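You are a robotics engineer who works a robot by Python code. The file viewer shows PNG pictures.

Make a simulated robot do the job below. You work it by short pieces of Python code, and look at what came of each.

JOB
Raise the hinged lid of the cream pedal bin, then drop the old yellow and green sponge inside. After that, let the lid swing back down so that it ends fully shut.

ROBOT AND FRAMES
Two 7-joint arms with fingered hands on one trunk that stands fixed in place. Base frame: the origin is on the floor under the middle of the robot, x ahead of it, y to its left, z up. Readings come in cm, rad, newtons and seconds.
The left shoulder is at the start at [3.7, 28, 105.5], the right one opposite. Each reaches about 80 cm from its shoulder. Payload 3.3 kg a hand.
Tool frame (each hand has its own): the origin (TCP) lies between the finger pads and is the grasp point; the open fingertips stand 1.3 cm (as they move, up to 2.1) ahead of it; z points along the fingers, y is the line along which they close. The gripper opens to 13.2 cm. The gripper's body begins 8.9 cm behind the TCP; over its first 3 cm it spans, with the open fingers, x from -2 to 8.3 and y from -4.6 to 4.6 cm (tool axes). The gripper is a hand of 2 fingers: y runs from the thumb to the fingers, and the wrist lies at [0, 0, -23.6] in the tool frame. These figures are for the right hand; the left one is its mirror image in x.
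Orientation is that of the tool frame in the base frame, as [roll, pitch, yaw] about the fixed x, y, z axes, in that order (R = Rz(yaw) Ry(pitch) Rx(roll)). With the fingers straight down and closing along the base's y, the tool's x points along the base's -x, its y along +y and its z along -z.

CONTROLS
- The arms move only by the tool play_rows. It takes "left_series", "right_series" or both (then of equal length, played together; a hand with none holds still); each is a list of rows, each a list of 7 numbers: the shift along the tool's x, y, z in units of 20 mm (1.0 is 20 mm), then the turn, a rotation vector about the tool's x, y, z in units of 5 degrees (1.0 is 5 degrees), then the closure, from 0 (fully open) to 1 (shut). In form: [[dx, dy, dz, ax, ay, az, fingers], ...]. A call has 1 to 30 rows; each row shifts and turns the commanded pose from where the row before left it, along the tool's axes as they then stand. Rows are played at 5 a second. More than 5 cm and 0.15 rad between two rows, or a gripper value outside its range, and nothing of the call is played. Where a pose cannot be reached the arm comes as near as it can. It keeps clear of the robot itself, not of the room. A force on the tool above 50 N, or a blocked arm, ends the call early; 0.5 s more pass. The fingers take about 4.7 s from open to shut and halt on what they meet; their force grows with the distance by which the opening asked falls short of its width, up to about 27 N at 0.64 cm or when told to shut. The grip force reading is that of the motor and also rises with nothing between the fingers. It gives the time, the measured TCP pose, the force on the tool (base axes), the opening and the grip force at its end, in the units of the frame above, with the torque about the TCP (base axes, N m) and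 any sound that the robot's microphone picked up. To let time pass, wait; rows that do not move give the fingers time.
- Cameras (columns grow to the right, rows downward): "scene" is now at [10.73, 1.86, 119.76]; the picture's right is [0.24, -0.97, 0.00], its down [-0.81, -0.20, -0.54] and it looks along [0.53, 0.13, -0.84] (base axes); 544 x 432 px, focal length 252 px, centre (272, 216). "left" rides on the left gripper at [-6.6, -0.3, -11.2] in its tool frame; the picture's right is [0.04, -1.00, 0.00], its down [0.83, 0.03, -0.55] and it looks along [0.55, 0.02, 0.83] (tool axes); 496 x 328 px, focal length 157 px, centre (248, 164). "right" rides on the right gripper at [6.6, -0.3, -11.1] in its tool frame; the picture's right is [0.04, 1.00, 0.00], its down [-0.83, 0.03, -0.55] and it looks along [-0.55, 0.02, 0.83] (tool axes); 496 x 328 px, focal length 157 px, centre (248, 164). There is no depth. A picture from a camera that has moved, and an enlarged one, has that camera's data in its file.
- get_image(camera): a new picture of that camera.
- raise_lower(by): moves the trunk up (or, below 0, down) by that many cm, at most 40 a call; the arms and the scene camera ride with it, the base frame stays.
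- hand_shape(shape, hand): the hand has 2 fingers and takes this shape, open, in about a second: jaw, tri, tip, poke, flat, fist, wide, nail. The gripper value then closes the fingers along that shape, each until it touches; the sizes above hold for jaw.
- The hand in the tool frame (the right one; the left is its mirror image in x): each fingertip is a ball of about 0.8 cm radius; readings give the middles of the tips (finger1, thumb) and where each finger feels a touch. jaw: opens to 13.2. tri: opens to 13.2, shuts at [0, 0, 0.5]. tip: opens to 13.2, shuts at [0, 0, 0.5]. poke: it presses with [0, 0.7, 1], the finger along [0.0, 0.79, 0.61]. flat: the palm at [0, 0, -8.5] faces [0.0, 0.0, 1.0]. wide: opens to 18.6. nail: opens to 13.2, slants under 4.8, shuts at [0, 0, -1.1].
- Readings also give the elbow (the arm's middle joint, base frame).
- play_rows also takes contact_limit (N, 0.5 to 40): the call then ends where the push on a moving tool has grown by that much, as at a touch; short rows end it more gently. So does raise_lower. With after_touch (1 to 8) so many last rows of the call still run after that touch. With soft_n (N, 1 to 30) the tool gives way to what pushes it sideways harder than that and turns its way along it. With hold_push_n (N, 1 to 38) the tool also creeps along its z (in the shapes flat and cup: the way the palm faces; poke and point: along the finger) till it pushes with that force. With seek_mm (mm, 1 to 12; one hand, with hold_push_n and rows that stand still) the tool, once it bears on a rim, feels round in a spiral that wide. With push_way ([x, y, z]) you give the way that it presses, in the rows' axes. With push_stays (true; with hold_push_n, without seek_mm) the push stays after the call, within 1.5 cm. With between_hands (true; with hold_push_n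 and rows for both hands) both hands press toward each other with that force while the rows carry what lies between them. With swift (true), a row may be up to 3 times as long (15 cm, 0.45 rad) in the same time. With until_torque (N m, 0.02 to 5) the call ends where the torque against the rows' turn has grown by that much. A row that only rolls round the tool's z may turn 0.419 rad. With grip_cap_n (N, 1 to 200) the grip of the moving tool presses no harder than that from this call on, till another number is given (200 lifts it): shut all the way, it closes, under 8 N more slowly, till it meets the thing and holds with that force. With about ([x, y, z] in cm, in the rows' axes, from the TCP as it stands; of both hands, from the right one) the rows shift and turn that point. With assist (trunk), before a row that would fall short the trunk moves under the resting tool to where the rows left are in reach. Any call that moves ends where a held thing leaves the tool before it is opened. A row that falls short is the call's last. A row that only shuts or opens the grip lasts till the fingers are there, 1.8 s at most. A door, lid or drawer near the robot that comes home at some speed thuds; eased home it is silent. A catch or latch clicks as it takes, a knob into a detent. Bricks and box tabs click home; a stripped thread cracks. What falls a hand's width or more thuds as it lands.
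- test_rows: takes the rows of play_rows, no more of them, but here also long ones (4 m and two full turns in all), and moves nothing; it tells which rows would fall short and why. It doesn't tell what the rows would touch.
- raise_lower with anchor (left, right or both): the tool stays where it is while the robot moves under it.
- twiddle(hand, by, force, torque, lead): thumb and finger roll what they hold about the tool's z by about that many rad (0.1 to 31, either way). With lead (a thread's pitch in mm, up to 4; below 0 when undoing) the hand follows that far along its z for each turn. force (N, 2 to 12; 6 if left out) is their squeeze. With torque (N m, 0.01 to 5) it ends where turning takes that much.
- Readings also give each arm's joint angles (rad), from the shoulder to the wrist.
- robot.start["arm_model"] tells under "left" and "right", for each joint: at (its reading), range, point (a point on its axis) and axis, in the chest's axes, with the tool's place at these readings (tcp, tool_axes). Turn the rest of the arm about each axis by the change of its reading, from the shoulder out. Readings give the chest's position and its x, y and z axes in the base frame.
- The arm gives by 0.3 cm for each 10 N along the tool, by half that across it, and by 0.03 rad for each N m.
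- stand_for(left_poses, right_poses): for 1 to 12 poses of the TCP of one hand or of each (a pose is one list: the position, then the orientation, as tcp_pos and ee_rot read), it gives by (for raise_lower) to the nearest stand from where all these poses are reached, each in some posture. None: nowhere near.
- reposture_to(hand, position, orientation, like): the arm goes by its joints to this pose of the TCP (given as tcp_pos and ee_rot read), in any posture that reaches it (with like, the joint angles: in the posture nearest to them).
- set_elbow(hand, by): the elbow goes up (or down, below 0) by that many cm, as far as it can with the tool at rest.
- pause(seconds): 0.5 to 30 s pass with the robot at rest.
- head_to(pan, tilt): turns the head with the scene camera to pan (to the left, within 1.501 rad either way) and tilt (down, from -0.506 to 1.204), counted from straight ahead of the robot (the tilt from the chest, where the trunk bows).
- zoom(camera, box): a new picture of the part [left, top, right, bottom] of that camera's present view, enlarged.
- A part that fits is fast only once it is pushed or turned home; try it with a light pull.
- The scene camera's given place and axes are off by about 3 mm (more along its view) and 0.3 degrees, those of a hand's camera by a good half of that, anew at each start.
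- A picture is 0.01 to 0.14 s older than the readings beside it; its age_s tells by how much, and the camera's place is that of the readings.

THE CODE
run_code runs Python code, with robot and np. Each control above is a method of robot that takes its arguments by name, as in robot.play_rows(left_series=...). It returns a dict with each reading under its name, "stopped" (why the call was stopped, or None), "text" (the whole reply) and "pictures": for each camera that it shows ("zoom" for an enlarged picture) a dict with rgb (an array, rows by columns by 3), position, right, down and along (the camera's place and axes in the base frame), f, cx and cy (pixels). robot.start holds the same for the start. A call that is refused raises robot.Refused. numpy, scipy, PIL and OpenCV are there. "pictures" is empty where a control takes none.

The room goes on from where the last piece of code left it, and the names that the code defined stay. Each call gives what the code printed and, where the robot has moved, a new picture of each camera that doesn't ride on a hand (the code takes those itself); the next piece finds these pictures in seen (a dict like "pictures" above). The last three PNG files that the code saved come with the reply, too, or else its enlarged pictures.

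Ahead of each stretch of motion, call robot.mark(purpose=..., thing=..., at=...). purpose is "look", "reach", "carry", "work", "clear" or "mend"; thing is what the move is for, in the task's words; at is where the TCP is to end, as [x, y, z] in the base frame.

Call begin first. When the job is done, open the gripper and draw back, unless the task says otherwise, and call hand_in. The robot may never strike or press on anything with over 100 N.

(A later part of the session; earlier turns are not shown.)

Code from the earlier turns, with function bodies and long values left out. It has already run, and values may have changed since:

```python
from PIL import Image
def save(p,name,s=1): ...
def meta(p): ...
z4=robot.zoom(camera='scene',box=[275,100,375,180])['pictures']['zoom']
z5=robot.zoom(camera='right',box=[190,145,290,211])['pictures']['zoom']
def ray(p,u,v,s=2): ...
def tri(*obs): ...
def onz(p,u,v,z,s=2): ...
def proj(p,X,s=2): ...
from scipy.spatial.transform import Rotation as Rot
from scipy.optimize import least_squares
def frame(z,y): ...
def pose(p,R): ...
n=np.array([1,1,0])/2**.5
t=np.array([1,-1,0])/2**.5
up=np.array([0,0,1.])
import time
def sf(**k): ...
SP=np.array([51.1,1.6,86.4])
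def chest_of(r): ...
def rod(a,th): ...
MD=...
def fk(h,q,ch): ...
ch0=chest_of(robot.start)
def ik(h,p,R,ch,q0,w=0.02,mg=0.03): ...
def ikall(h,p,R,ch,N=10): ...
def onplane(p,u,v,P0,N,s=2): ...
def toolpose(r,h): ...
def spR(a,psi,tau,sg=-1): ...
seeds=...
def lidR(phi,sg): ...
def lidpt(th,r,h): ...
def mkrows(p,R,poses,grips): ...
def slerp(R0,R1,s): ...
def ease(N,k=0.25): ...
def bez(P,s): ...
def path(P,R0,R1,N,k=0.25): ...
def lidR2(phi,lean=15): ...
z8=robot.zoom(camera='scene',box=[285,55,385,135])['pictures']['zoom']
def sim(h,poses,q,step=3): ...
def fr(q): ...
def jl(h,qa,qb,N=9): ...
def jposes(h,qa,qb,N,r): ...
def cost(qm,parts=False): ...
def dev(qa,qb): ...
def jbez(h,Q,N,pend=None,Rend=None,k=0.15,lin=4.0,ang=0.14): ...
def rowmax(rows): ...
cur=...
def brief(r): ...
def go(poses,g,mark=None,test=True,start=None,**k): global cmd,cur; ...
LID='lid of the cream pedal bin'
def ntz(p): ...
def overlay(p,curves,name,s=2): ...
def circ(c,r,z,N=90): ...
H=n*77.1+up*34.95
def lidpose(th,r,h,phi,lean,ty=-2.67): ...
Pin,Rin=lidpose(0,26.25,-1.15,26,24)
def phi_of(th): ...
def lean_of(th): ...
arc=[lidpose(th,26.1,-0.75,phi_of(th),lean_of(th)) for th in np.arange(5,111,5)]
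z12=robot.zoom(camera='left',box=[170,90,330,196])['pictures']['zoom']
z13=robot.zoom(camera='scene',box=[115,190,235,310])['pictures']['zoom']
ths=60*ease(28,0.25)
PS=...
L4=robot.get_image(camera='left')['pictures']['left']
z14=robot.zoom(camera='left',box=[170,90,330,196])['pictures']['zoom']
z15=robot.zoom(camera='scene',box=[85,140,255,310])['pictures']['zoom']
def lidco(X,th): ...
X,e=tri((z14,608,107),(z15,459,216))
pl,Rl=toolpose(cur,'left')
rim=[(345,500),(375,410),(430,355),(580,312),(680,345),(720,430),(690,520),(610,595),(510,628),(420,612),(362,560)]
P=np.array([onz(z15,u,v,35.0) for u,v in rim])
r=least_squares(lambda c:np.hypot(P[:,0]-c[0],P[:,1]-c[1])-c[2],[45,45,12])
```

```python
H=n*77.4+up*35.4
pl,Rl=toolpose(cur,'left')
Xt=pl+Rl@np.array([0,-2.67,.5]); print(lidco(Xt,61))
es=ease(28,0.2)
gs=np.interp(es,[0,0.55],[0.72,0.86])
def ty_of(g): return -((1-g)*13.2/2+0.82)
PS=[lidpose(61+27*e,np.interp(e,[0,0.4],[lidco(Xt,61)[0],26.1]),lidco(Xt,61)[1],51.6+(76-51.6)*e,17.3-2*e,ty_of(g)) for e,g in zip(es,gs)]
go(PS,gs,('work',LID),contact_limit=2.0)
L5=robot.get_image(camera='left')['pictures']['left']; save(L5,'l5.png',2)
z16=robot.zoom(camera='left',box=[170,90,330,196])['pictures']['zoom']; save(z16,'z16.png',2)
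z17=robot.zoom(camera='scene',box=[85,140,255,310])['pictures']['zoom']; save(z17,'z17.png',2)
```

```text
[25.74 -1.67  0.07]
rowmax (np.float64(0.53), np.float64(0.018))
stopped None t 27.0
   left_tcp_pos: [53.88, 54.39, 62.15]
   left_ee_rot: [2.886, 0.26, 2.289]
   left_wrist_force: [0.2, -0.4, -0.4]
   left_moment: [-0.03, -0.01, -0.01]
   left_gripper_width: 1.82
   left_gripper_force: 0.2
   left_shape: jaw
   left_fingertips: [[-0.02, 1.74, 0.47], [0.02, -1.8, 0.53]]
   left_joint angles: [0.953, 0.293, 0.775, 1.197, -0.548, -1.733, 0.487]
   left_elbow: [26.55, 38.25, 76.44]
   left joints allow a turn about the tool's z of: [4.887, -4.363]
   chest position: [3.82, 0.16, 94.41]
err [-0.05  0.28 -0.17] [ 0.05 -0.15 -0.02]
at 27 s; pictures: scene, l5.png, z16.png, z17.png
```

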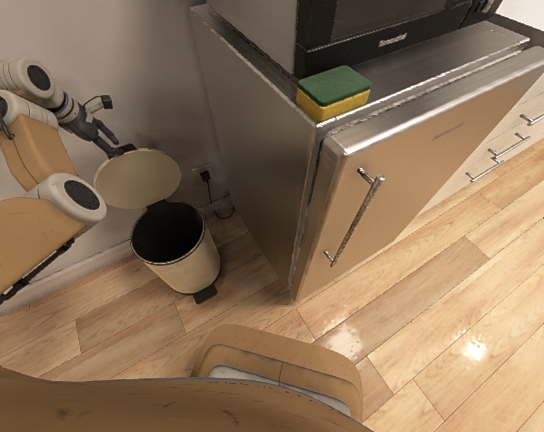

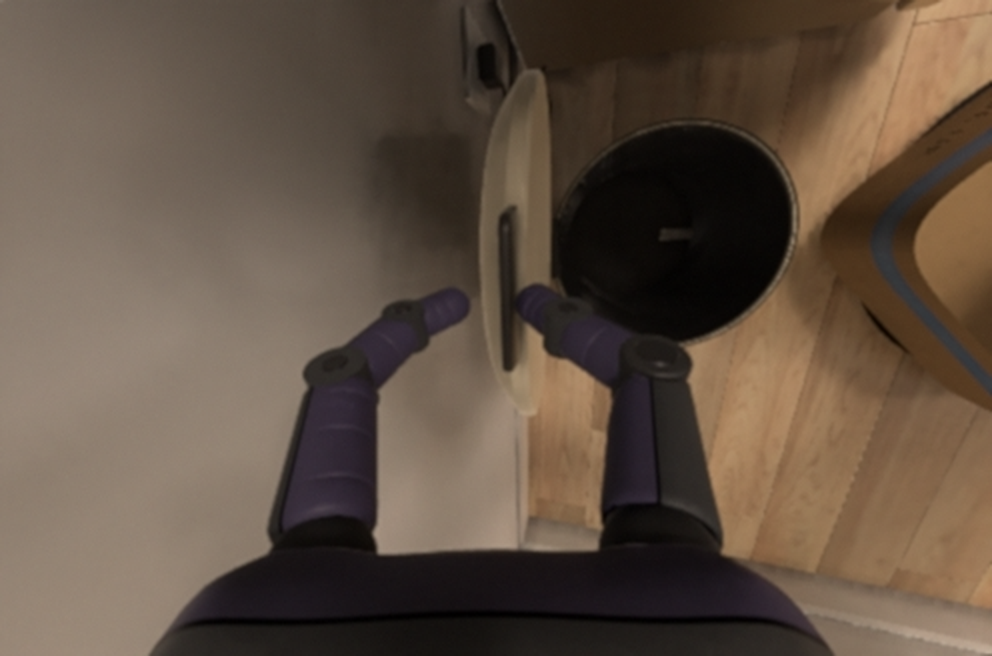

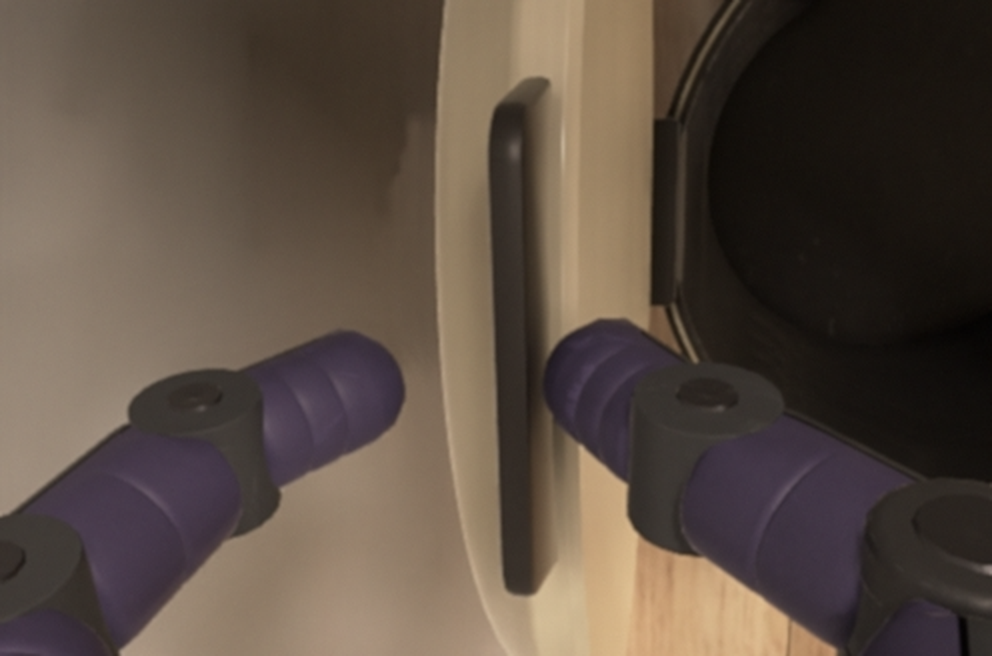

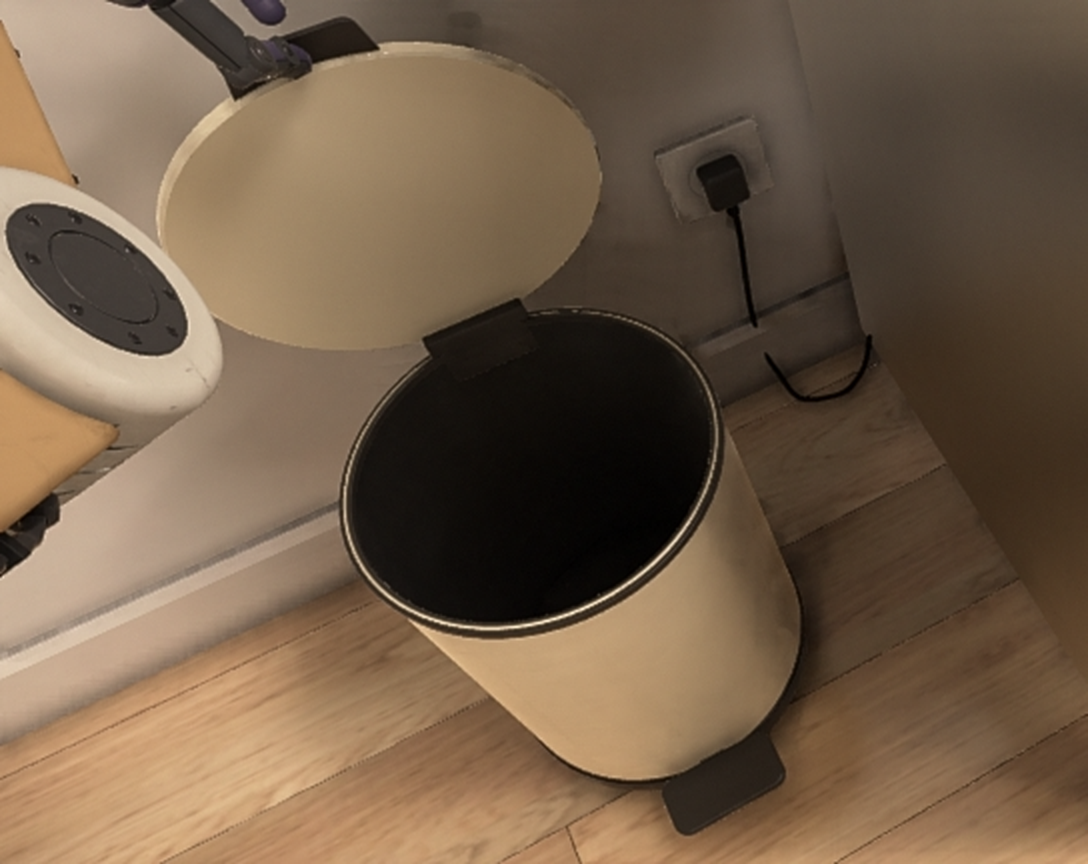

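```python
X,e=tri((z16,510,112),(z17,346,18)); print(ntz(X),e,lidco(X,87))
X,e=tri((z16,549,80),(z17,378,50)); print(ntz(X),e,lidco(X,87))
pl,Rl=toolpose(cur,'left')
for f in cur['left_fingertips']: print(lidco(pl+Rl@np.array(f),87))
c0=lidco(pl+Rl@np.array([0,-1.8,.5]),87)
es=ease(12,0.3)
PS=[lidpose(87+9*e,c0[0]+(25.95-c0[0])*e,c0[1],76,15.3,-1.8) for e in es]
go(PS,0.86,('work',LID),contact_limit=1.6)
z18=robot.zoom(camera='left',box=[170,90,330,196])['pictures']['zoom']; save(z18,'z18.png',2)
z19=robot.zoom(camera='scene',box=[55,110,255,310])['pictures']['zoom']; save(z19,'z19.png',2)
```

```text
[76.05  3.2  62.01] [0.1 0.1] [26.64  0.05  3.2 ]
[76.06  3.73 59.5 ] [0.05 0.05] [24.14 -0.07  3.73]
[26.65  2.35 -0.22]
[25.9  -1.11 -0.24]
rowmax (np.float64(0.43), np.float64(0.003))
stopped stopped in row 12 (left hand): the force on the tool changed by as much as was asked; the commanded pose now lies on the row's line, as far along as the tool got t 29.9
   left_tcp_pos: [56.71, 56.58, 62.36]
   left_ee_rot: [2.892, 0.259, 2.292]
   left_wrist_force: [-1.0, -1.3, 0.0]
   left_moment: [0.02, -0.04, 0.0]
   left_gripper_width: 1.86
   left_gripper_force: 0.1
   left_shape: jaw
   left_fingertips: [[-0.02, 1.74, 0.47], [0.02, -1.8, 0.53]]
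   left_touch: [-, [0.04, -1.05, 0.72]]
   left_joint angles: [1.063, 0.424, 0.642, 0.897, -0.469, -1.583, 0.476]
   left_elbow: [26.79, 41.66, 79.68]
   left joints allow a turn about the tool's z of: [4.363, -4.014]
   chest position: [3.82, 0.16, 94.41]
   stopped in row 12 (left hand): the force on the tool changed by as much as was asked; the commanded pose now lies on the row's line, as far along as the tool got
err [-0.21 -0.53  0.13] [-0.13  0.14  0.06]
at 30 s; pictures: scene, z18.png, z19.png
```

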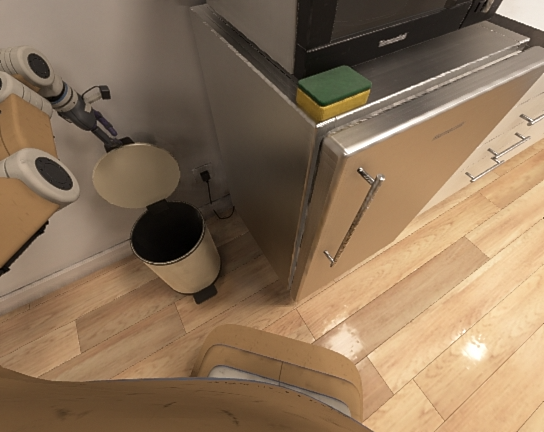

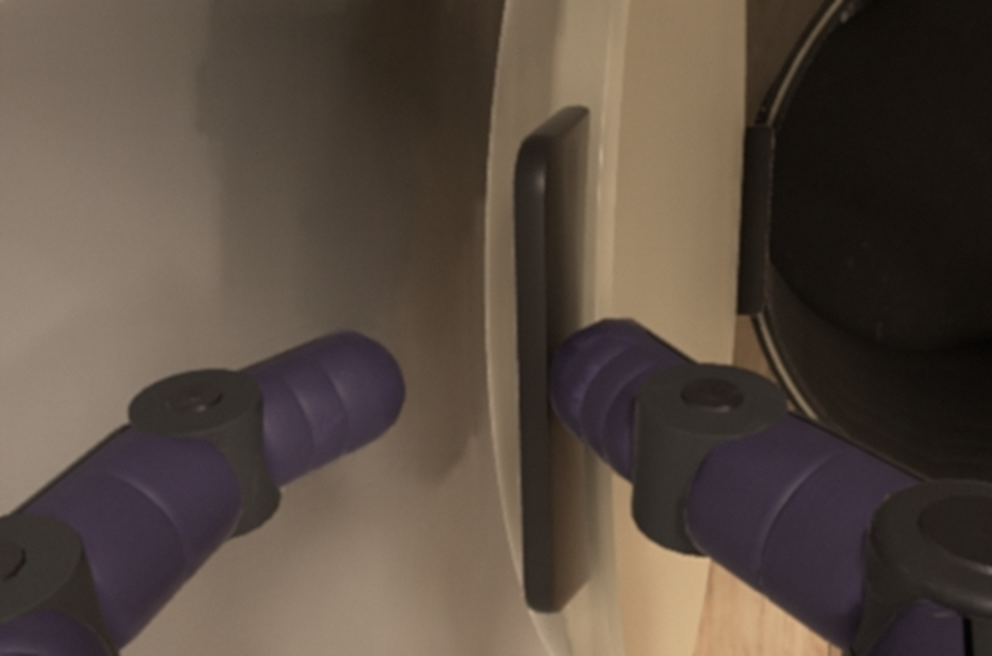

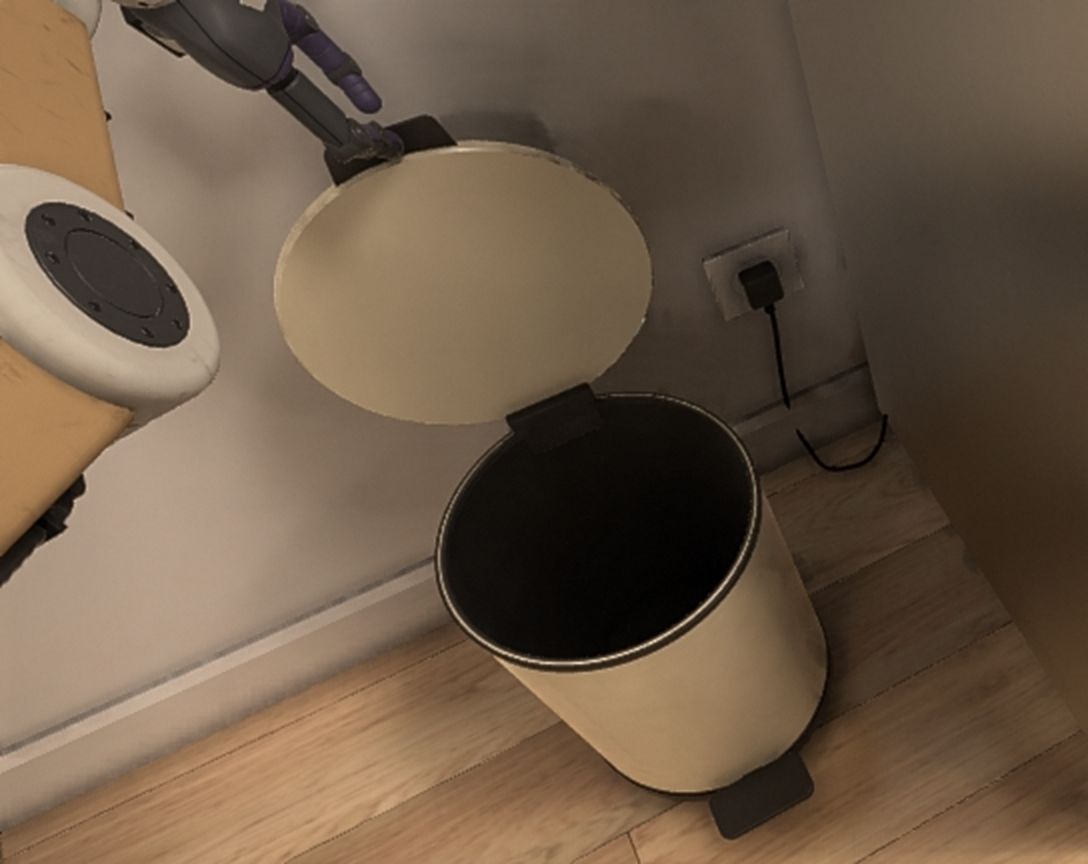

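```python
pl,Rl=toolpose(cur,'left'); Pstop,Rstop=pl,Rl
es=ease(7,0.3)
PS=[(pl-n*0.4*e,Rl) for e in es]
go(PS,0.86-0.16*es,('clear',LID))
za=robot.zoom(camera='left',box=[170,90,330,196])['pictures']['zoom']
time.sleep(1.5)
z20=robot.zoom(camera='left',box=[170,90,330,196])['pictures']['zoom']
Image.fromarray(np.hstack([za['rgb'],z20['rgb']]).astype('uint8')).save('z20.png')
z21=robot.zoom(camera='scene',box=[55,110,255,310])['pictures']['zoom']; save(z21,'z21.png',2)
```

```text
rowmax (np.float64(0.07), np.float64(0.0))
stopped None t 31.7
   left_tcp_pos: [56.36, 56.38, 62.37]
   left_ee_rot: [2.89, 0.259, 2.292]
   left_wrist_force: [-0.4, -0.6, 0.4]
   left_moment: [0.01, 0.0, -0.01]
   left_gripper_width: 3.89
   left_gripper_force: 0.0
   left_shape: jaw
   left_fingertips: [[0.07, 2.81, 0.46], [0.05, -2.83, 0.47]]
   left_joint angles: [1.047, 0.408, 0.661, 0.939, -0.482, -1.607, 0.478]
   left_elbow: [26.84, 41.31, 79.61]
   left joints allow a turn about the tool's z of: [4.363, -4.189]
   chest position: [3.83, 0.17, 94.41]
err [-0.07  0.08  0.01] [ 0.07 -0.08  0.03]
at 32 s; pictures: scene, z20.png, z21.png
```

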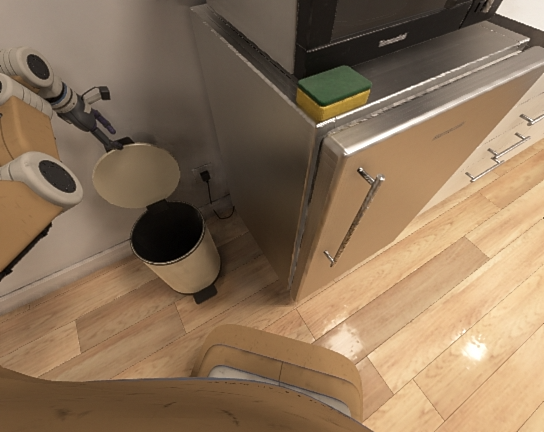

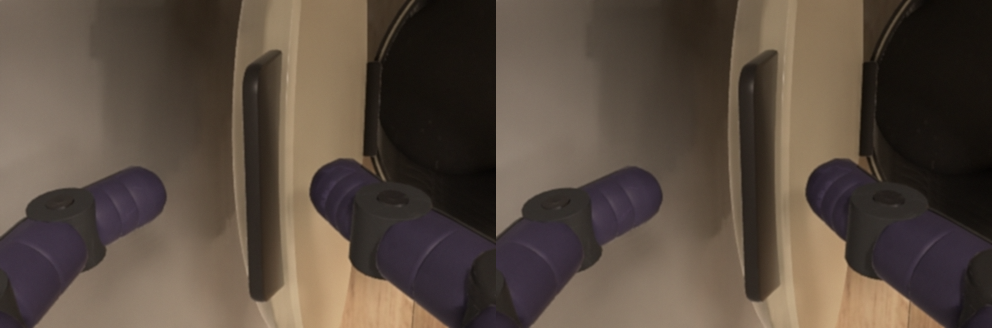

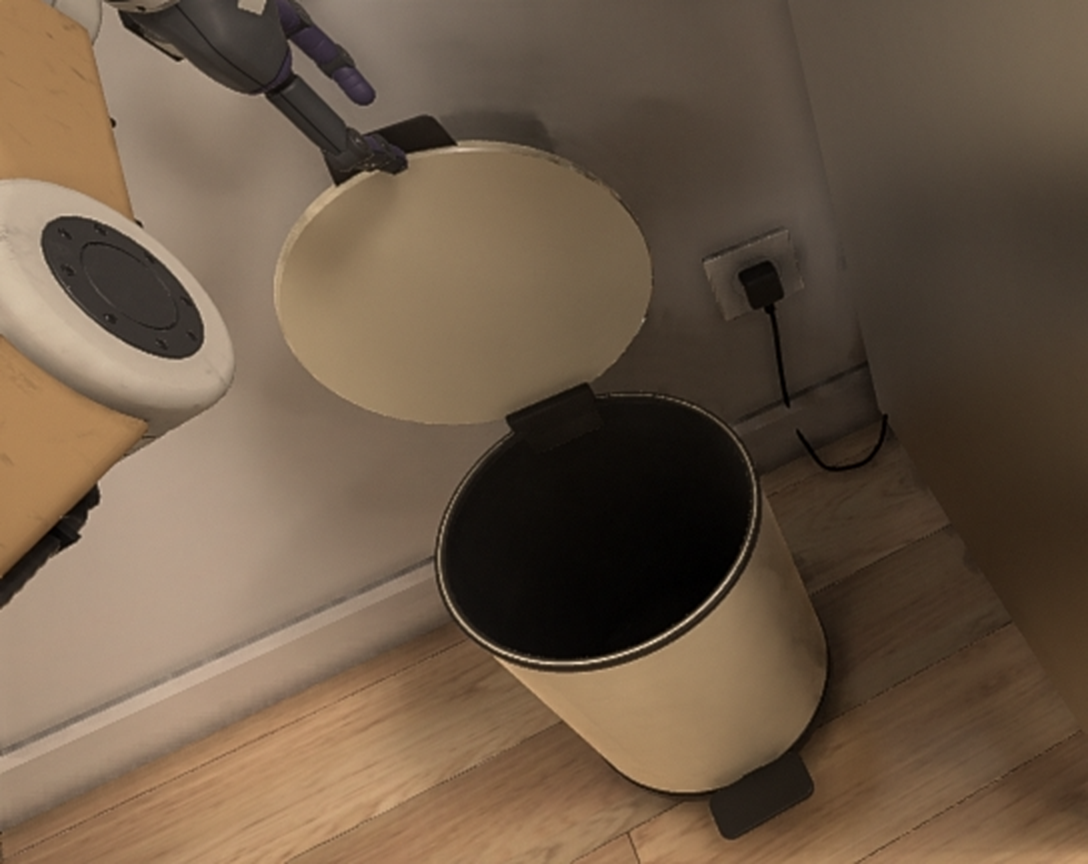

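```python
ch=chest_of(cur)
for nm,o in (('near',tri((z4,432,563),(z5,475,275),(z8,420,508))),('left',tri((z4,236,360),(z5,624,410),(z8,158,292))),('far',tri((z4,625,197),(z5,402,562),(z8,652,120))),('right',tri((z4,840,378),(z5,250,447),(z8,940,310))),
  ('fridge corner',tri((z4,378,735),(z5,497,182),(z8,346,768))),('seam',tri((z4,543,652),(z5,403,260),(z8,556,678))),('bottom near',tri((z4,415,692),(z5,484,212),(z8,392,720))),('mw side bottom',tri((z4,190,262),(z5,675,490),(z8,101,225)))):
    print(nm,o[0],ntz(o[0]),o[1])
ql=np.array(cur['left_joint angles']); pl,Rl=toolpose(cur,'left')
print(fk('left',ql,ch)[0]-pl)
for a in (55,62,70):
    row=[]
    for psi,tau in ((10,5),(15,5),(15,8),(20,5),(20,8)):
        o=ik('left',SP,spR(a,psi,tau),ch,seeds[0],mg=0.05); row.append('%.1f/%.1f'%(o[1],o[2]))
    print(a,row,o[0])
```

```text
near [45.55  2.62 88.3 ] [34.06 30.35 88.3 ] [0.04 0.07 0.03]
left [50.3   6.79 87.91] [40.36 30.76 87.91] [0.07 0.11 0.06]
far [56.44  0.57 88.  ] [40.32 39.5  88.  ] [0.1  0.15 0.06]
right [51.79 -3.59 88.3 ] [34.08 39.16 88.3 ] [0.05 0.08 0.04]
fridge corner [44.99  2.98 84.76] [33.92 29.7  84.76] [0.05 0.03 0.02]
seam [47.81  0.4  84.65] [34.09 33.53 84.65] [0.08 0.08 0.01]
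bottom near [45.9   2.56 84.96] [34.27 30.65 84.96] [0.02 0.07 0.05]
mw side bottom [55.01  8.5  86.18] [44.91 32.88 86.18] [0.04 0.05 0.05]
[-0.28 -0.16  0.23]
55 ['1.1/5.4', '0.7/3.2', '0.3/1.5', '0.2/1.1', '0.0/0.0'] [ 2.48 -0.33 -1.89  1.2  -1.42  0.24 -1.19]
62 ['0.9/4.1', '0.5/2.4', '0.1/0.5', '0.2/0.7', '0.0/0.0'] [ 2.46 -0.3  -1.88  1.09 -1.42  0.34 -1.31]
70 ['0.8/3.5', '0.5/2.3', '0.1/0.3', '0.2/1.1', '0.0/0.0'] [ 2.43 -0.31 -1.93  0.93 -1.42  0.51 -1.47]
at 32 s; pictures: none, as the robot has not moved
```

```python
SPc=n*37.15+t*34.95+up*86.55
Rg=spR(62,17,8,+1); Pg=SPc-Rg[:,2]*0.6
Ppg=Pg-Rg[:,2]*6.5
qg,e1,e2=ik('left',Pg,Rg,ch,np.array([2.4,-.3,-1.85,1.1,-1.4,.3,1.8])); print(qg,e1,e2)
qpg,e1,e2=ik('left',Ppg,Rg,ch,qg); print(qpg,e1,e2)
def boxd(X,lo,hi): X=np.array([ntz(x) for x in X]); return np.linalg.norm(np.maximum(0,np.maximum(np.array(lo)-X,X-np.array(hi))),axis=1).min()
HP=np.array([[0,8.2,.5],[0,-8.3,.5],[0,7.4,1.3],[0,-7.4,1.3],[0,7,-5],[0,-7,-5],[-8.3,2,-10],[-8.3,-2,-10],[2.2,4.6,-10],[2.2,-4.6,-10],[4,0,-20],[-4,0,-20],[0,4,-20],[0,-4,-20]])
def clear(poses,extra=None):
    out=[]
    for p,R in poses:
        X=p+(HP if extra is None else np.vstack([HP,extra]))@R.T
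        out.append([min(boxd(X,[27.5,29.6,0],[85,85,84.8]),boxd(X,[22,32,45],[28,37,82])),boxd(X,[42,32.9,84],[80,85,118]),87-(X@n).max()])
    return np.array(out)
jl('left',ql,qpg,7)
PS=path([pl,pl+[-3,-3,14],[46,24,98],Ppg],Rl,Rg,26)
print(clear(PS).T)
sim('left',PS,ql)
rows=mkrows(pl,Rl,PS+[(Pg,Rg)],[0]*27)
print(rowmax(rows[:-1]),robot.test_rows(left_series=rows)['text'])
```

```text
[ 2.48 -0.35 -1.91  1.04 -1.44  0.39  1.85] 4.928492357929945e-06 3.043888843163739e-05
[ 2.68 -0.37 -1.94  1.04 -1.44  0.6   1.84] 0.11885815660157148 0.5310648465654576
tcp [56. 56. 63.] dev 0 elb [27. 41. 79.] j5 [41. 55. 82.] wr [48. 57. 85.] cam [57. 51. 75.]
tcp [73. 41. 81.] dev 22 elb [32. 37. 85.] j5 [49. 44. 93.] wr [55. 41. 97.] cam [66. 35. 91.]
tcp [ 76.  18. 101.] dev 30 elb [35. 32. 93.] j5 [ 50.  31. 105.] wr [ 54.  25. 107.] cam [ 64.  15. 105.]
tcp [ 65.  -4. 108.] dev 22 elb [ 34.  27. 100.] j5 [ 46.  18. 114.] wr [ 48.  11. 113.] cam [ 53.  -2. 110.]
tcp [ 54. -15. 102.] dev 8 elb [ 31.  22. 107.] j5 [ 39.   8. 118.] wr [ 42.   2. 114.] cam [ 42. -10. 105.]
tcp [ 48. -11.  94.] dev 6 elb [ 27.  18. 111.] j5 [ 33.   0. 118.] wr [ 38.  -2. 113.] cam [ 37.  -9. 100.]
tcp [48.  1. 93.] dev 0 elb [ 22.  15. 115.] j5 [ 30.  -3. 116.] wr [ 36.  -2. 113.] cam [37. -4. 99.]
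[[24.21 24.08 23.77 23.25 22.51 21.59 20.59 19.69 18.93 17.85 15.91 14.11
  12.52 11.17  9.98  9.13  8.67  8.63  8.95  9.23  9.25  9.04  8.36  7.37
   6.78  6.59]
 [29.04 28.61 27.9  26.98 25.94 24.89 23.87 22.8  21.68 20.54 19.2  17.2
  15.17 13.1  11.    8.87  6.71  4.53  2.32  0.09  1.93  4.48  6.57  8.12
   8.35  8.21]
 [-0.67 -0.26  0.53  1.75  3.4   5.4   7.63 10.01 12.5  15.09 17.78 20.55
  23.39 26.3  29.25 32.22 35.18 38.15 41.13 44.09 45.77 47.27 48.49 49.38
  49.92 50.1 ]]
2 [55.65 55.34 65.49] [ 1.07  0.37  0.69  1.06 -0.54 -1.73  0.44] 0.0 0.0 [27.68 40.25 79.46]
5 [53.88 50.89 72.38] [ 1.03  0.29  0.46  1.43 -0.01 -1.99 -0.09] 0.4 0.7 [28.12 37.56 78.21]
8 [51.99 44.15 79.06] [ 0.93  0.19  0.32  1.78  0.   -1.99 -0.18] 4.2 12.0 [27.08 34.36 75.43]
11 [50.31 36.41 84.63] [ 0.84  0.12  0.14  2.08  0.   -1.99 -0.24] 5.9 21.8 [25.77 31.84 73.41]
14 [48.9  27.92 89.08] [ 0.84  0.07 -0.08  2.22 -0.   -1.99 -0.27] 7.2 28.4 [25.95 29.96 73.32]
17 [47.88 18.82 92.19] [ 0.94  0.   -0.31  2.19 -0.   -1.99 -0.29] 8.1 31.6 [27.84 27.19 75.27]
20 [47.41  9.35 93.54] [ 1.12 -0.16 -0.5   1.93  0.   -1.99 -0.33] 8.7 28.9 [30.29 21.96 79.82]
23 [47.54  2.26 93.06] [ 1.43 -0.38 -0.61  1.36  0.15 -1.99 -0.47] 9.6 16.1 [31.44 15.7  88.41]
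25 [47.63  0.76 92.76] [ 1.41 -0.38 -0.66  1.4   0.18 -1.99 -0.5 ] 8.6 17.0 [31.26 15.59 87.86]
(np.float64(3.23), np.float64(0.086)) left hand would fall short: row 25, 26, 27 (row 25: the arm would meet the robot's body; short by 1.3 cm and 0.035 rad; the last pose is in reach with the trunk moved by 20.0 cm; with assist the robot looks for a place from which the rows are in reach)
left fingertips at the last pose, as now bent (base frame): [[52.2, -1.0, 87.1], [49.6, 3.9, 86.3]]
at 32 s; pictures: scene
```

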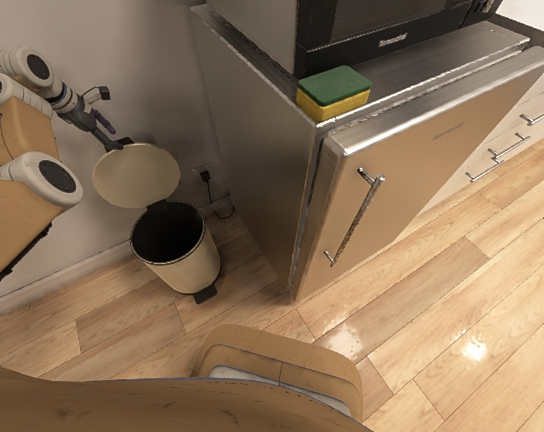

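```python
def sp_plan(a,psi,tau,N=26):
    Rg=spR(a,psi,tau,+1); Pg=SPc-Rg[:,2]*0.6
    Ppg=Pg-n*3.0+up*4.2-t*0.8
    PS=path([pl,pl+[-3,-3,14],[40,22,94],Ppg],Rl,Rg,N)
    return PS,Pg,Rg
for a in (50,58,66,74):
    for psi,tau in ((17,8),(22,8),(20,11),(26,8)):
        PS,Pg,Rg=sp_plan(a,psi,tau)
        rows=mkrows(pl,Rl,PS+[((Pg+PS[-1][0])/2,Rg),(Pg,Rg)],[0]*28)
        print(a,psi,tau,clear(PS+[(Pg,Rg)]).min(0)[:2],robot.test_rows(left_series=rows)['text'].split('\n')[0][:190])
```

```text
50 17 8 [1.47 1.67] left hand would fall short: row 23, 24, 25, 26 (row 23: the arm would meet the robot's body; short by 0.6 cm and 0.017 rad; the last pose is in reach with the trunk moved by 15.0 cm; with as
50 22 8 [1.22 2.05] left hand would fall short: row 24, 25 (row 24: the arm would meet the robot's body; short by 0.4 cm and 0.017 rad; the last pose is in reach with the trunk moved by 15.0 cm; with assist the
50 20 11 [1.23 1.91] left hand would fall short: row 25, 26 (row 25: the arm would meet the robot's body; short by 1.1 cm and 0.035 rad; the last pose is in reach with the trunk moved by -5.0 cm; with assist the
50 26 8 [0.99 2.42] left hand would fall short: row 26 (row 26: the arm would meet the robot's body; short by 0.4 cm and 0.017 rad; another posture of the arm reaches the last pose; with assist the robot looks 
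58 17 8 [1.48 1.61] left hand would fall short: row 24, 25, 26 (row 24: the arm would meet the robot's body; short by 0.9 cm and 0.035 rad; the last pose is in reach with the trunk moved by 15.0 cm; with assist
58 22 8 [1.24 2.07] left hand would fall short: row 25 (row 25: the arm would meet the robot's body; short by 0.6 cm and 0.017 rad; the last pose is in reach with the trunk moved by 15.0 cm; with assist the rob
58 20 11 [1.24 1.92] every row is in reach
58 26 8 [1.01 2.44] every row is in reach
66 17 8 [1.49 1.56] left hand would fall short: row 24, 25, 26 (row 24: the arm would meet the robot's body; short by 0.3 cm and 0.017 rad; the last pose is in reach with the trunk moved by 15.0 cm; with assist
66 22 8 [1.26 2.1 ] left hand would fall short: row 25, 26 (row 25: the arm would meet the robot's body; short by 0.3 cm and 0.0 rad; the last pose is in reach with the trunk moved by 10.0 cm; with assist the r
66 20 11 [1.26 1.9 ] every row is in reach
66 26 8 [1.04 2.47] every row is in reach
74 17 8 [1.51 1.52] left hand would fall short: row 25, 26 (row 25: the arm would meet the robot's body; short by 1.2 cm and 0.035 rad; the last pose is in reach with the trunk moved by 15.0 cm; with assist the
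74 22 8 [1.29 2.08] left hand would fall short: row 25 (row 25: the arm would meet the robot's body; short by 0.6 cm and 0.017 rad; the last pose is in reach with the trunk moved by 10.0 cm; with assist the rob
74 20 11 [1.29 1.86] every row is in reach
74 26 8 [1.07 2.52] left hand would fall short: row 26 (row 26: the arm would meet the robot's body; short by 0.4 cm and 0.017 rad; another posture of the arm reaches the last pose; with assist the robot looks
at 32 s; pictures: scene
```

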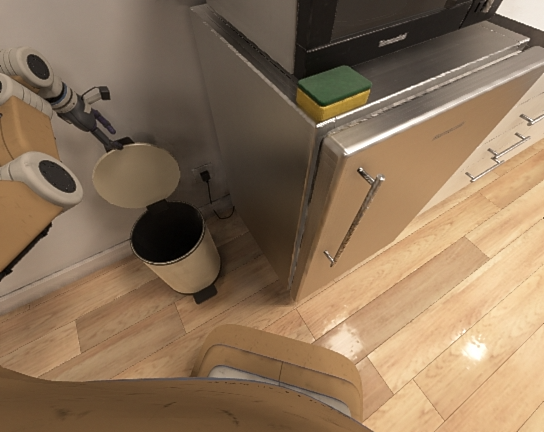

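```python
SPG='old yellow and green sponge'
Rg=spR(64,18,8.5,+1); Pg=SPc-Rg[:,2]*0.6
Rpg=spR(64,23,13,+1); Ppg=Pg-n*2.5+up*4.3-t*1.0
PS=path([pl,pl+[-2,-2,15],[40,22,95],Ppg],Rl,Rpg,30)
gs=np.interp(np.arange(30),[4,24],[0.70,0])
print(clear(PS).T)
tx=robot.test_rows(left_series=mkrows(pl,Rl,PS[2:]+[((Pg+Ppg)/2,slerp(Rpg,Rg,.5)),(Pg,Rg)],[0]*30))['text']; print(tx)
if tx.startswith('every') and clear(PS)[:,:2].min()>2:
    go(PS,gs,('reach',SPG))
    L6=robot.get_image(camera='left')['pictures']['left']; save(L6,'l6.png',2)
    z22=robot.zoom(camera='scene',box=[255,5,425,140])['pictures']['zoom']; save(z22,'z22.png',2)
```

```text
[[24.23 24.16 24.01 23.74 23.34 22.81 22.18 21.51 20.89 20.36 19.43 17.87
  16.28 14.75 13.33 12.02 10.78  9.64  8.7   8.02  7.67  7.7   7.96  8.07
   8.02  7.26  5.89  4.94  4.43  4.27]
 [29.08 28.77 28.28 27.64 26.93 26.19 25.48 24.79 24.07 23.31 22.53 21.17
  19.57 17.93 16.25 14.53 12.77 10.97  9.12  7.22  5.27  3.26  1.86  3.4
   5.41  7.08  8.37  7.57  7.01  6.83]
 [-0.73 -0.5  -0.01  0.83  2.07  3.7   5.64  7.78 10.05 12.42 14.88 17.4
  19.98 22.61 25.27 27.95 30.66 33.34 35.98 38.59 41.16 43.68 45.06 46.27
  47.29 48.1  48.65 49.   49.19 49.25]]
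left hand would fall short: row 30 (row 30: the arm would meet the robot's body; short by 1.1 cm and 0.035 rad; the last pose is in reach with the trunk moved by 15.0 cm; with assist the robot looks for a place from which the rows are in reach)
left fingertips at the last pose, as now bent (base frame): [[52.1, -1.0, 87.2], [49.6, 4.0, 86.3]]
at 32 s; pictures: scene
```

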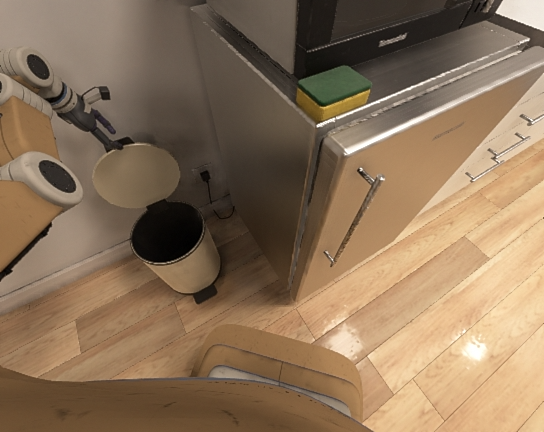

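```python
for a in (55,65,75):
    print(a,[(psi,tau,sf(left_poses=[pose(SPc-spR(a,psi,tau,1)[:,2]*.6,spR(a,psi,tau,1))])) for psi,tau in ((5,5),(8,8),(12,6),(12,9),(15,8),(18,8.5),(20,11))])
for dz in (0,6,12):
    c=(ch0[0]+[-0.1*dz,0,dz],ch0[1])
    for a in (55,65,75):
        row=[]
        for psi,tau in ((5,5),(8,8),(12,6),(12,9),(15,8),(18,8.5)):
            R=spR(a,psi,tau,1); o=ik('left',SPc-R[:,2]*.6,R,c,np.array([2.0,-.3,-1.85,1.1,-1.3,0,1.9]),mg=0.05); row.append('%.1f/%.1f'%(o[1],o[2]))
        print(dz,a,row,o[0],fk('left',o[0],c)[2][3])
```

```text
55 [(5, 5, None), (8, 8, None), (12, 6, None), (12, 9, 20.0), (15, 8, 20.0), (18, 8.5, 20.0), (20, 11, 20.0)]
65 [(5, 5, None), (8, 8, None), (12, 6, None), (12, 9, None), (15, 8, 30.0), (18, 8.5, 30.0), (20, 11, 10.0)]
75 [(5, 5, None), (8, 8, None), (12, 6, None), (12, 9, None), (15, 8, None), (18, 8.5, 10.0), (20, 11, 10.0)]
0 55 ['1.5/7.4', '0.9/4.5', '0.8/3.9', '0.4/2.2', '0.3/1.4', '0.0/0.0'] [ 2.09 -0.34 -1.9   1.22 -1.42 -0.06  2.06] [ 28.22  15.67 115.92]
0 65 ['0.9/4.2', '0.3/1.3', '0.3/1.3', '0.0/0.0', '0.0/0.0', '0.0/0.0'] [ 2.07 -0.27 -1.84  1.12 -1.4   0.06  1.89] [ 29.17  17.61 115.78]
0 75 ['0.6/2.7', '0.0/0.1', '0.2/0.7', '0.0/0.0', '0.0/0.0', '0.0/0.0'] [ 2.06 -0.25 -1.85  0.95 -1.37  0.26  1.71] [ 29.47  18.13 115.53]
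6 55 ['1.4/7.5', '0.9/4.6', '0.8/4.0', '0.4/2.3', '0.3/1.5', '0.0/0.0'] [ 1.9  -0.35 -1.91  1.16 -1.4  -0.23  2.04] [ 29.07  15.5  117.12]
6 65 ['0.9/4.1', '0.3/1.2', '0.3/1.2', '0.0/0.0', '0.0/0.0', '0.0/0.0'] [ 1.94 -0.28 -1.91  1.11 -1.31 -0.03  1.91] [ 29.66  17.4  118.2 ]
6 75 ['0.6/2.5', '0.0/0.0', '0.1/0.5', '0.0/0.0', '0.0/0.0', '0.0/0.0'] [ 1.93 -0.25 -1.9   0.97 -1.28  0.16  1.74] [ 30.04  18.29 118.04]
12 55 ['1.3/7.5', '0.8/4.5', '0.7/3.8', '0.4/2.1', '0.2/1.3', '0.0/0.0'] [ 1.69 -0.35 -1.87  1.03 -1.37 -0.44  1.92] [ 29.06  15.47 117.5 ]
12 65 ['0.9/4.3', '0.3/1.3', '0.3/1.3', '0.0/0.0', '0.0/0.0', '0.0/0.0'] [ 1.8  -0.31 -2.    1.04 -1.21 -0.1   1.89] [ 29.48  16.73 120.27]
12 75 ['0.7/2.9', '0.1/0.3', '0.2/0.9', '0.0/0.0', '0.0/0.0', '0.0/0.0'] [ 1.79 -0.27 -1.97  0.9  -1.19  0.09  1.71] [ 29.89  17.72 120.1 ]
at 32 s; pictures: scene
```

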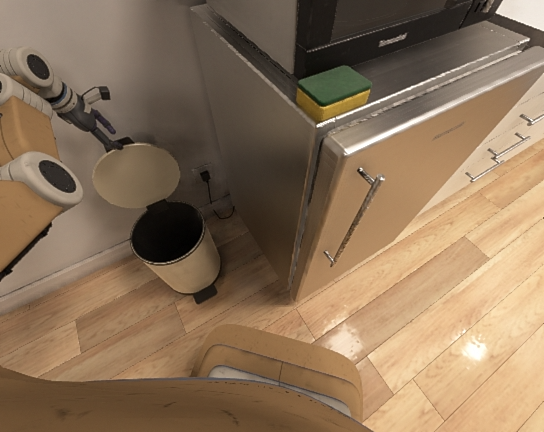

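```python
Ptab,Rtab=toolpose(cur,'left'); qtab=np.array(cur['left_joint angles'])
robot.mark(purpose='reach',thing=SPG,at=[float(x) for x in Ppg])
cur=robot.raise_lower(by=15); brief(cur)
ch=chest_of(cur); pl,Rl=toolpose(cur,'left'); ql=np.array(cur['left_joint angles'])
for a in (56,64,72):
    for psi,tau in ((13,8),(16,8),(19,9)):
        Rg=spR(a,psi,tau,+1); Pg=SPc-Rg[:,2]*0.6
        Rpg=spR(a,psi+4,tau+3,+1); Ppg=Pg-n*2.8+up*4.3-t*0.8
        PS=path([pl,pl+[-6,-10,8],[36,18,94],Ppg],Rl,Rpg,26)
        print(a,psi,tau,clear(PS).min(0),robot.test_rows(left_series=mkrows(pl,Rl,PS+path([Ppg,Pg],Rpg,Rg,4),[0]*30))['text'].split('\n')[0][:200])
```

```text
stopped None t 34.1
   left_tcp_pos: [56.4, 56.25, 77.29]
   left_ee_rot: [2.891, 0.265, 2.293]
   left_wrist_force: [0.5, 0.7, -0.8]
   left_moment: [-0.01, 0.02, -0.01]
   left_gripper_width: 3.94
   left_gripper_force: 0.1
   left_shape: jaw
   left_fingertips: [[0.07, 2.81, 0.46], [0.05, -2.83, 0.47]]
   left_joint angles: [1.019, 0.417, 0.557, 0.789, -0.185, -1.513, 0.262]
   left_elbow: [25.79, 41.14, 96.51]
   chest position: [1.78, 0.2, 109.48]
56 13 8 [ 4.6   3.43 -0.44] left hand would fall short: row 9, 11, 12, 13, 14, 15, 16, 17, 18, 19, 20, 22, 23, 24, 25 (row 9: the arm would meet the robot's body; short by 1.5 cm and 0.035 rad; another posture of the arm reaches
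56 16 8 [ 4.53  3.56 -0.44] left hand would fall short: row 9, 11, 12, 13, 14, 15, 16, 17, 18, 19, 20, 21, 22, 24 (row 9: the arm would meet the robot's body; short by 1.5 cm and 0.052 rad; another posture of the arm reaches the
56 19 9 [ 4.34  3.75 -0.44] left hand would fall short: row 9, 11, 12, 13, 14, 15, 16, 17, 18, 19, 20, 21 (row 9: the arm would meet the robot's body; short by 1.2 cm and 0.035 rad; another posture of the arm reaches the last po
64 13 8 [ 4.56  3.36 -0.44] left hand would fall short: row 11, 12, 13, 14, 15, 16, 17, 18, 19, 20 (row 11: the arm would meet the robot's body; short by 2.9 cm and 0.087 rad; no clear posture reaches the last pose from here; it
64 16 8 [ 4.5   3.49 -0.44] left hand would fall short: row 10, 12, 13, 14, 15, 16, 17, 18, 19, 20, 21 (row 10: the arm would meet the robot's body; short by 2.9 cm and 0.087 rad; the last pose is in reach with the trunk moved b
64 19 9 [ 4.31  3.67 -0.44] left hand would fall short: row 10, 11, 12, 13, 14, 15, 16, 17, 18, 19, 20, 21 (row 10: the arm would meet the robot's body; short by 2.7 cm and 0.087 rad; another posture of the arm reaches the last 
72 13 8 [ 4.54  3.3  -0.44] left hand would fall short: row 10, 11, 12, 13, 14, 15, 16, 17, 18, 19, 20 (row 10: the arm would meet the robot's body; short by 1.5 cm and 0.035 rad; no clear posture reaches the last pose from here
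72 16 8 [ 4.48  3.42 -0.44] left hand would fall short: row 10, 11, 12, 13, 14, 15, 16, 17, 18, 19, 20, 21 (row 10: the arm would meet the robot's body; short by 1.2 cm and 0.035 rad; another posture of the arm reaches the last 
72 19 9 [ 4.29  3.6  -0.44] left hand would fall short: row 10, 11, 12, 13, 14, 15, 16, 17, 18, 19, 20, 21 (row 10: the arm would meet the robot's body; short by 1.0 cm and 0.035 rad; another posture of the arm reaches the last
at 34 s; pictures: scene
```

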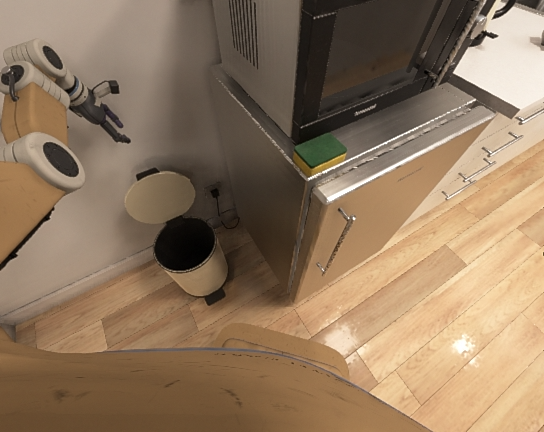

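```python
def path2(P,Rs,N,k=0.25):
    ss=np.linspace(0,1,300);pts=np.array([bez(P,s) for s in ss]);L=np.r_[0,np.cumsum(np.linalg.norm(np.diff(pts,axis=0),axis=1))]
    def rb(Rs,s):
        while len(Rs)>1: Rs=[slerp(a,b,s) for a,b in zip(Rs[:-1],Rs[1:])]
        return Rs[0]
    return [(bez(P,np.interp(s*L[-1],L,ss)),rb(Rs,s)) for s in ease(N,k)]
a,psi,tau=60,17,8.5
Rg=spR(a,psi,tau,+1); Pg=SPc-Rg[:,2]*0.6
Rpg=spR(a,psi+4,tau+3,+1); Ppg=Pg-n*2.8+up*4.3-t*0.8
for P1,P2 in ((pl+[-2,-8,10],[39,20,96]),(pl+[-4,-10,6],[37,18,94])):
  for mid in ((60,10,25),(50,0,35),(70,-20,35),(60,30,30),(40,-10,30),(70,20,45)):
    PS=path2([pl,P1,P2,Ppg],[Rl,spR(*mid,1),Rpg],26)
    rows=mkrows(pl,Rl,PS+path([Ppg,Pg],Rpg,Rg,4),[0]*30)
    print(mid,clear(PS).min(0),rowmax(rows),robot.test_rows(left_series=rows)['text'].split('\n')[0][:200])
```

```text
(60, 10, 25) [ 4.43  3.21 -0.52] (np.float64(2.91), np.float64(0.13)) left hand would fall short: row 9, 10, 11, 12, 13, 14, 15, 16, 18 (row 9: joint 6 at its end (1 is at the shoulder); short by 0.5 cm and 0.017 rad; another posture of the arm reaches the last pose; wi
(50, 0, 35) [ 4.43  2.9  -0.52] (np.float64(2.91), np.float64(0.117)) left hand would fall short: row 12, 13, 14, 15, 16, 17, 18, 19, 21 (row 12: joint 6 at its end (1 is at the shoulder); short by 3.0 cm and 0.087 rad; another posture of the arm reaches the last pose; 
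(70, -20, 35) [ 4.43  2.54 -0.53] (np.float64(2.91), np.float64(0.1)) left hand would fall short: row 10, 11, 12, 13, 14, 15, 16, 18 (row 10: joint 6 at its end (1 is at the shoulder); short by 3.0 cm and 0.087 rad; another posture of the arm reaches the last pose; with
(60, 30, 30) [ 4.43  3.93 -0.52] (np.float64(2.91), np.float64(0.147)) left hand would fall short: row 28, 29, 30 (row 28: the arm would meet the robot's body; short by 1.3 cm and 0.017 rad; another posture of the arm reaches the last pose; with assist the robot looks fo
(40, -10, 30) [ 4.43  2.52 -0.52] (np.float64(2.91), np.float64(0.114)) left hand would fall short: row 11, 12, 13, 14, 15, 16, 17, 18 (row 11: joint 6 at its end (1 is at the shoulder); short by 2.7 cm and 0.087 rad; another posture of the arm reaches the last pose; with
(70, 20, 45) [ 4.43  3.78 -0.52] (np.float64(2.91), np.float64(0.136)) left hand would fall short: row 28, 29, 30 (row 28: the arm would meet the robot's body; short by 0.8 cm and 0.017 rad; another posture of the arm reaches the last pose; with assist the robot looks fo
(60, 10, 25) [ 4.43  4.22 -0.44] (np.float64(2.88), np.float64(0.13)) left hand would fall short: row 10, 11, 12, 13, 14, 15, 16, 17, 18, 19 (row 10: joint 6 at its end (1 is at the shoulder); short by 0.8 cm and 0.035 rad; another posture of the arm reaches the last po
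(50, 0, 35) [ 4.43  3.88 -0.44] (np.float64(2.88), np.float64(0.117)) left hand would fall short: row 25, 30 (row 25: the arm would meet the robot's body; short by 1.0 cm and 0.017 rad; another posture of the arm reaches the last pose; with assist the robot looks for a 
(70, -20, 35) [ 4.43  3.41 -0.44] (np.float64(2.88), np.float64(0.1)) left hand would fall short: row 10, 11, 12, 13, 14, 15, 16, 17, 18, 19 (row 10: joint 6 at its end (1 is at the shoulder); short by 0.4 cm and 0.017 rad; another posture of the arm reaches the last po
(60, 30, 30) [ 4.43  4.94 -0.43] (np.float64(2.88), np.float64(0.147)) left hand would fall short: row 28, 29, 30 (row 28: the arm would meet the robot's body; short by 1.6 cm and 0.017 rad; another posture of the arm reaches the last pose; with assist the robot looks fo
(40, -10, 30) [ 4.43  3.44 -0.44] (np.float64(2.88), np.float64(0.114)) left hand would fall short: row 12, 13, 14, 15, 16, 17, 18, 19 (row 12: joint 6 at its end (1 is at the shoulder); short by 2.9 cm and 0.087 rad; another posture of the arm reaches the last pose; with
(70, 20, 45) [ 4.43  4.76 -0.44] (np.float64(2.88), np.float64(0.136)) left hand would fall short: row 28, 29, 30 (row 28: the arm would meet the robot's body; short by 0.8 cm and 0.017 rad; another posture of the arm reaches the last pose; with assist the robot looks fo
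at 34 s; pictures: scene
```

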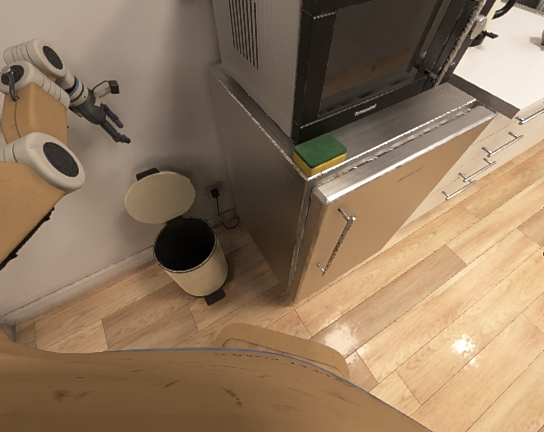

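```python
m=MD['left']
def ikfix(p,R,q0,j,val):
    lo=m['rg'][:,0]+.01;hi=m['rg'][:,1]-.01
    def f(q):
        pp,RR,_=fk('left',q,ch); return np.r_[pp-p,20*Rot.from_matrix(RR@R.T).as_rotvec(),10*(q[j]-val)]
    r=least_squares(f,np.clip(q0,lo+1e-3,hi-1e-3),bounds=(lo,hi)); return r.x,np.linalg.norm(r.fun)
q=np.array([2.0,-.3,-1.85,1.1,-1.3,0,1.9])
for v in (-2.3,-2.1,-1.9,-1.7,-1.5,-1.3,-1.1,-0.9):
    q,e=ikfix(Pg,Rg,q,2,v); print(q,round(e,2),fk('left',q,ch)[2][3])
def plan(a,psi,tau,N=26):
    Rg=spR(a,psi,tau,+1); Pg=SPc-Rg[:,2]*0.6
    Rpg=spR(a,psi+4,tau+3,+1); Ppg=Pg-n*2.8+up*4.3-t*0.8
    return path2([pl,pl+[-4,-10,6],[37,18,94],Ppg],[Rl,spR(65,25,38,1),Rpg],N),Pg,Rg
for a in (50,56,62,68,74):
  for psi,tau in ((17,8.5),(20,9),(22,10)):
    PS,Pg,Rg=plan(a,psi,tau)
    rows=mkrows(pl,Rl,PS+path([PS[-1][0],Pg],PS[-1][1],Rg,4),[0]*30)
    print(a,psi,tau,robot.test_rows(left_series=rows)['text'].split('\n')[0][:200])
```

```text
[ 2.2  -0.39 -2.27  1.33 -0.98  0.21  2.25] 0.6 [ 26.51  14.95 121.91]
[ 2.08 -0.37 -2.1   1.23 -1.19  0.1   2.12] 0.0 [ 27.84  15.38 119.61]
[ 1.96 -0.32 -1.9   1.15 -1.37 -0.08  2.  ] 0.0 [ 29.18  16.34 117.19]
[ 1.88 -0.28 -1.76  1.13 -1.46 -0.21  1.93] 0.76 [ 30.03  17.35 115.63]
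[ 1.85 -0.23 -1.7   1.15 -1.46 -0.27  1.89] 2.4 [ 30.7   18.74 114.9 ]
[ 1.8  -0.18 -1.62  1.16 -1.46 -0.33  1.83] 4.02 [ 31.28  19.96 113.82]
[ 1.72 -0.15 -1.52  1.12 -1.46 -0.42  1.73] 5.58 [ 31.73  20.81 112.15]
[ 1.52 -0.39 -0.85  0.5  -1.46 -1.15  1.14] 4.4 [ 29.67  15.01 108.3 ]
50 17 8.5 left hand would fall short: row 24, 25, 26, 30 (row 24: the arm would meet the robot's body; short by 1.4 cm and 0.035 rad; another posture of the arm reaches the last pose; with assist the robot look
50 20 9 left hand would fall short: row 24, 25 (row 24: the arm would meet the robot's body; short by 0.7 cm and 0.017 rad; another posture of the arm reaches the last pose; with assist the robot looks for a 
50 22 10 left hand would fall short: row 25 (row 25: the arm would meet the robot's body; short by 1.0 cm and 0.017 rad; another posture of the arm reaches the last pose; with assist the robot looks for a plac
56 17 8.5 left hand would fall short: row 25, 30 (row 25: the arm would meet the robot's body; short by 1.1 cm and 0.017 rad; another posture of the arm reaches the last pose; with assist the robot looks for a 
56 20 9 left hand would fall short: row 29, 30 (row 29: the arm would meet the robot's body; short by 0.7 cm and 0.017 rad; another posture of the arm reaches the last pose; with assist the robot looks for a 
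56 22 10 every row is in reach
62 17 8.5 left hand would fall short: row 30 (row 30: the arm would meet the robot's body; short by 1.0 cm and 0.017 rad; the last pose is in reach with the trunk moved by 5.0 cm; with assist the robot looks fo
62 20 9 every row is in reach
62 22 10 every row is in reach
68 17 8.5 every row is in reach
68 20 9 every row is in reach
68 22 10 every row is in reach
74 17 8.5 every row is in reach
74 20 9 every row is in reach
74 22 10 every row is in reach
at 34 s; pictures: scene
```

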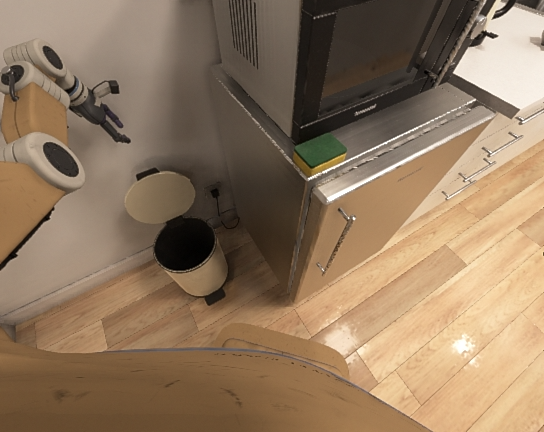

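```python
PS,Pg,Rg=plan(70,17,8.5,30)
print(clear(PS).min(0))
gs=np.interp(np.arange(30),[3,22],[0.70,0])
PSout=PS
go(PS,gs,('reach',SPG))
L6=robot.get_image(camera='left')['pictures']['left']; save(L6,'l6.png',2)
z22=robot.zoom(camera='scene',box=[245,70,405,200])['pictures']['zoom']; save(z22,'z22.png',2)
```

```text
[ 4.4   4.83 -0.51]
rowmax (np.float64(2.5), np.float64(0.122))
NOT PLAYED left hand would fall short: row 11, 12, 13, 14, 15, 16, 17, 18, 19, 20 (row 11: joint 6 at its end (1 is at the shoulder); short by 1.1 cm and 0.052 rad; another posture of the arm reaches the last pose; with assist the robot looks for a place from which the rows are in reach)
left fingertips at the last pose, as now bent (base frame): [[49.4, -2.4, 91.4], [47.2, 2.6, 90.3]]
at 34 s; pictures: scene, l6.png, z22.png
```

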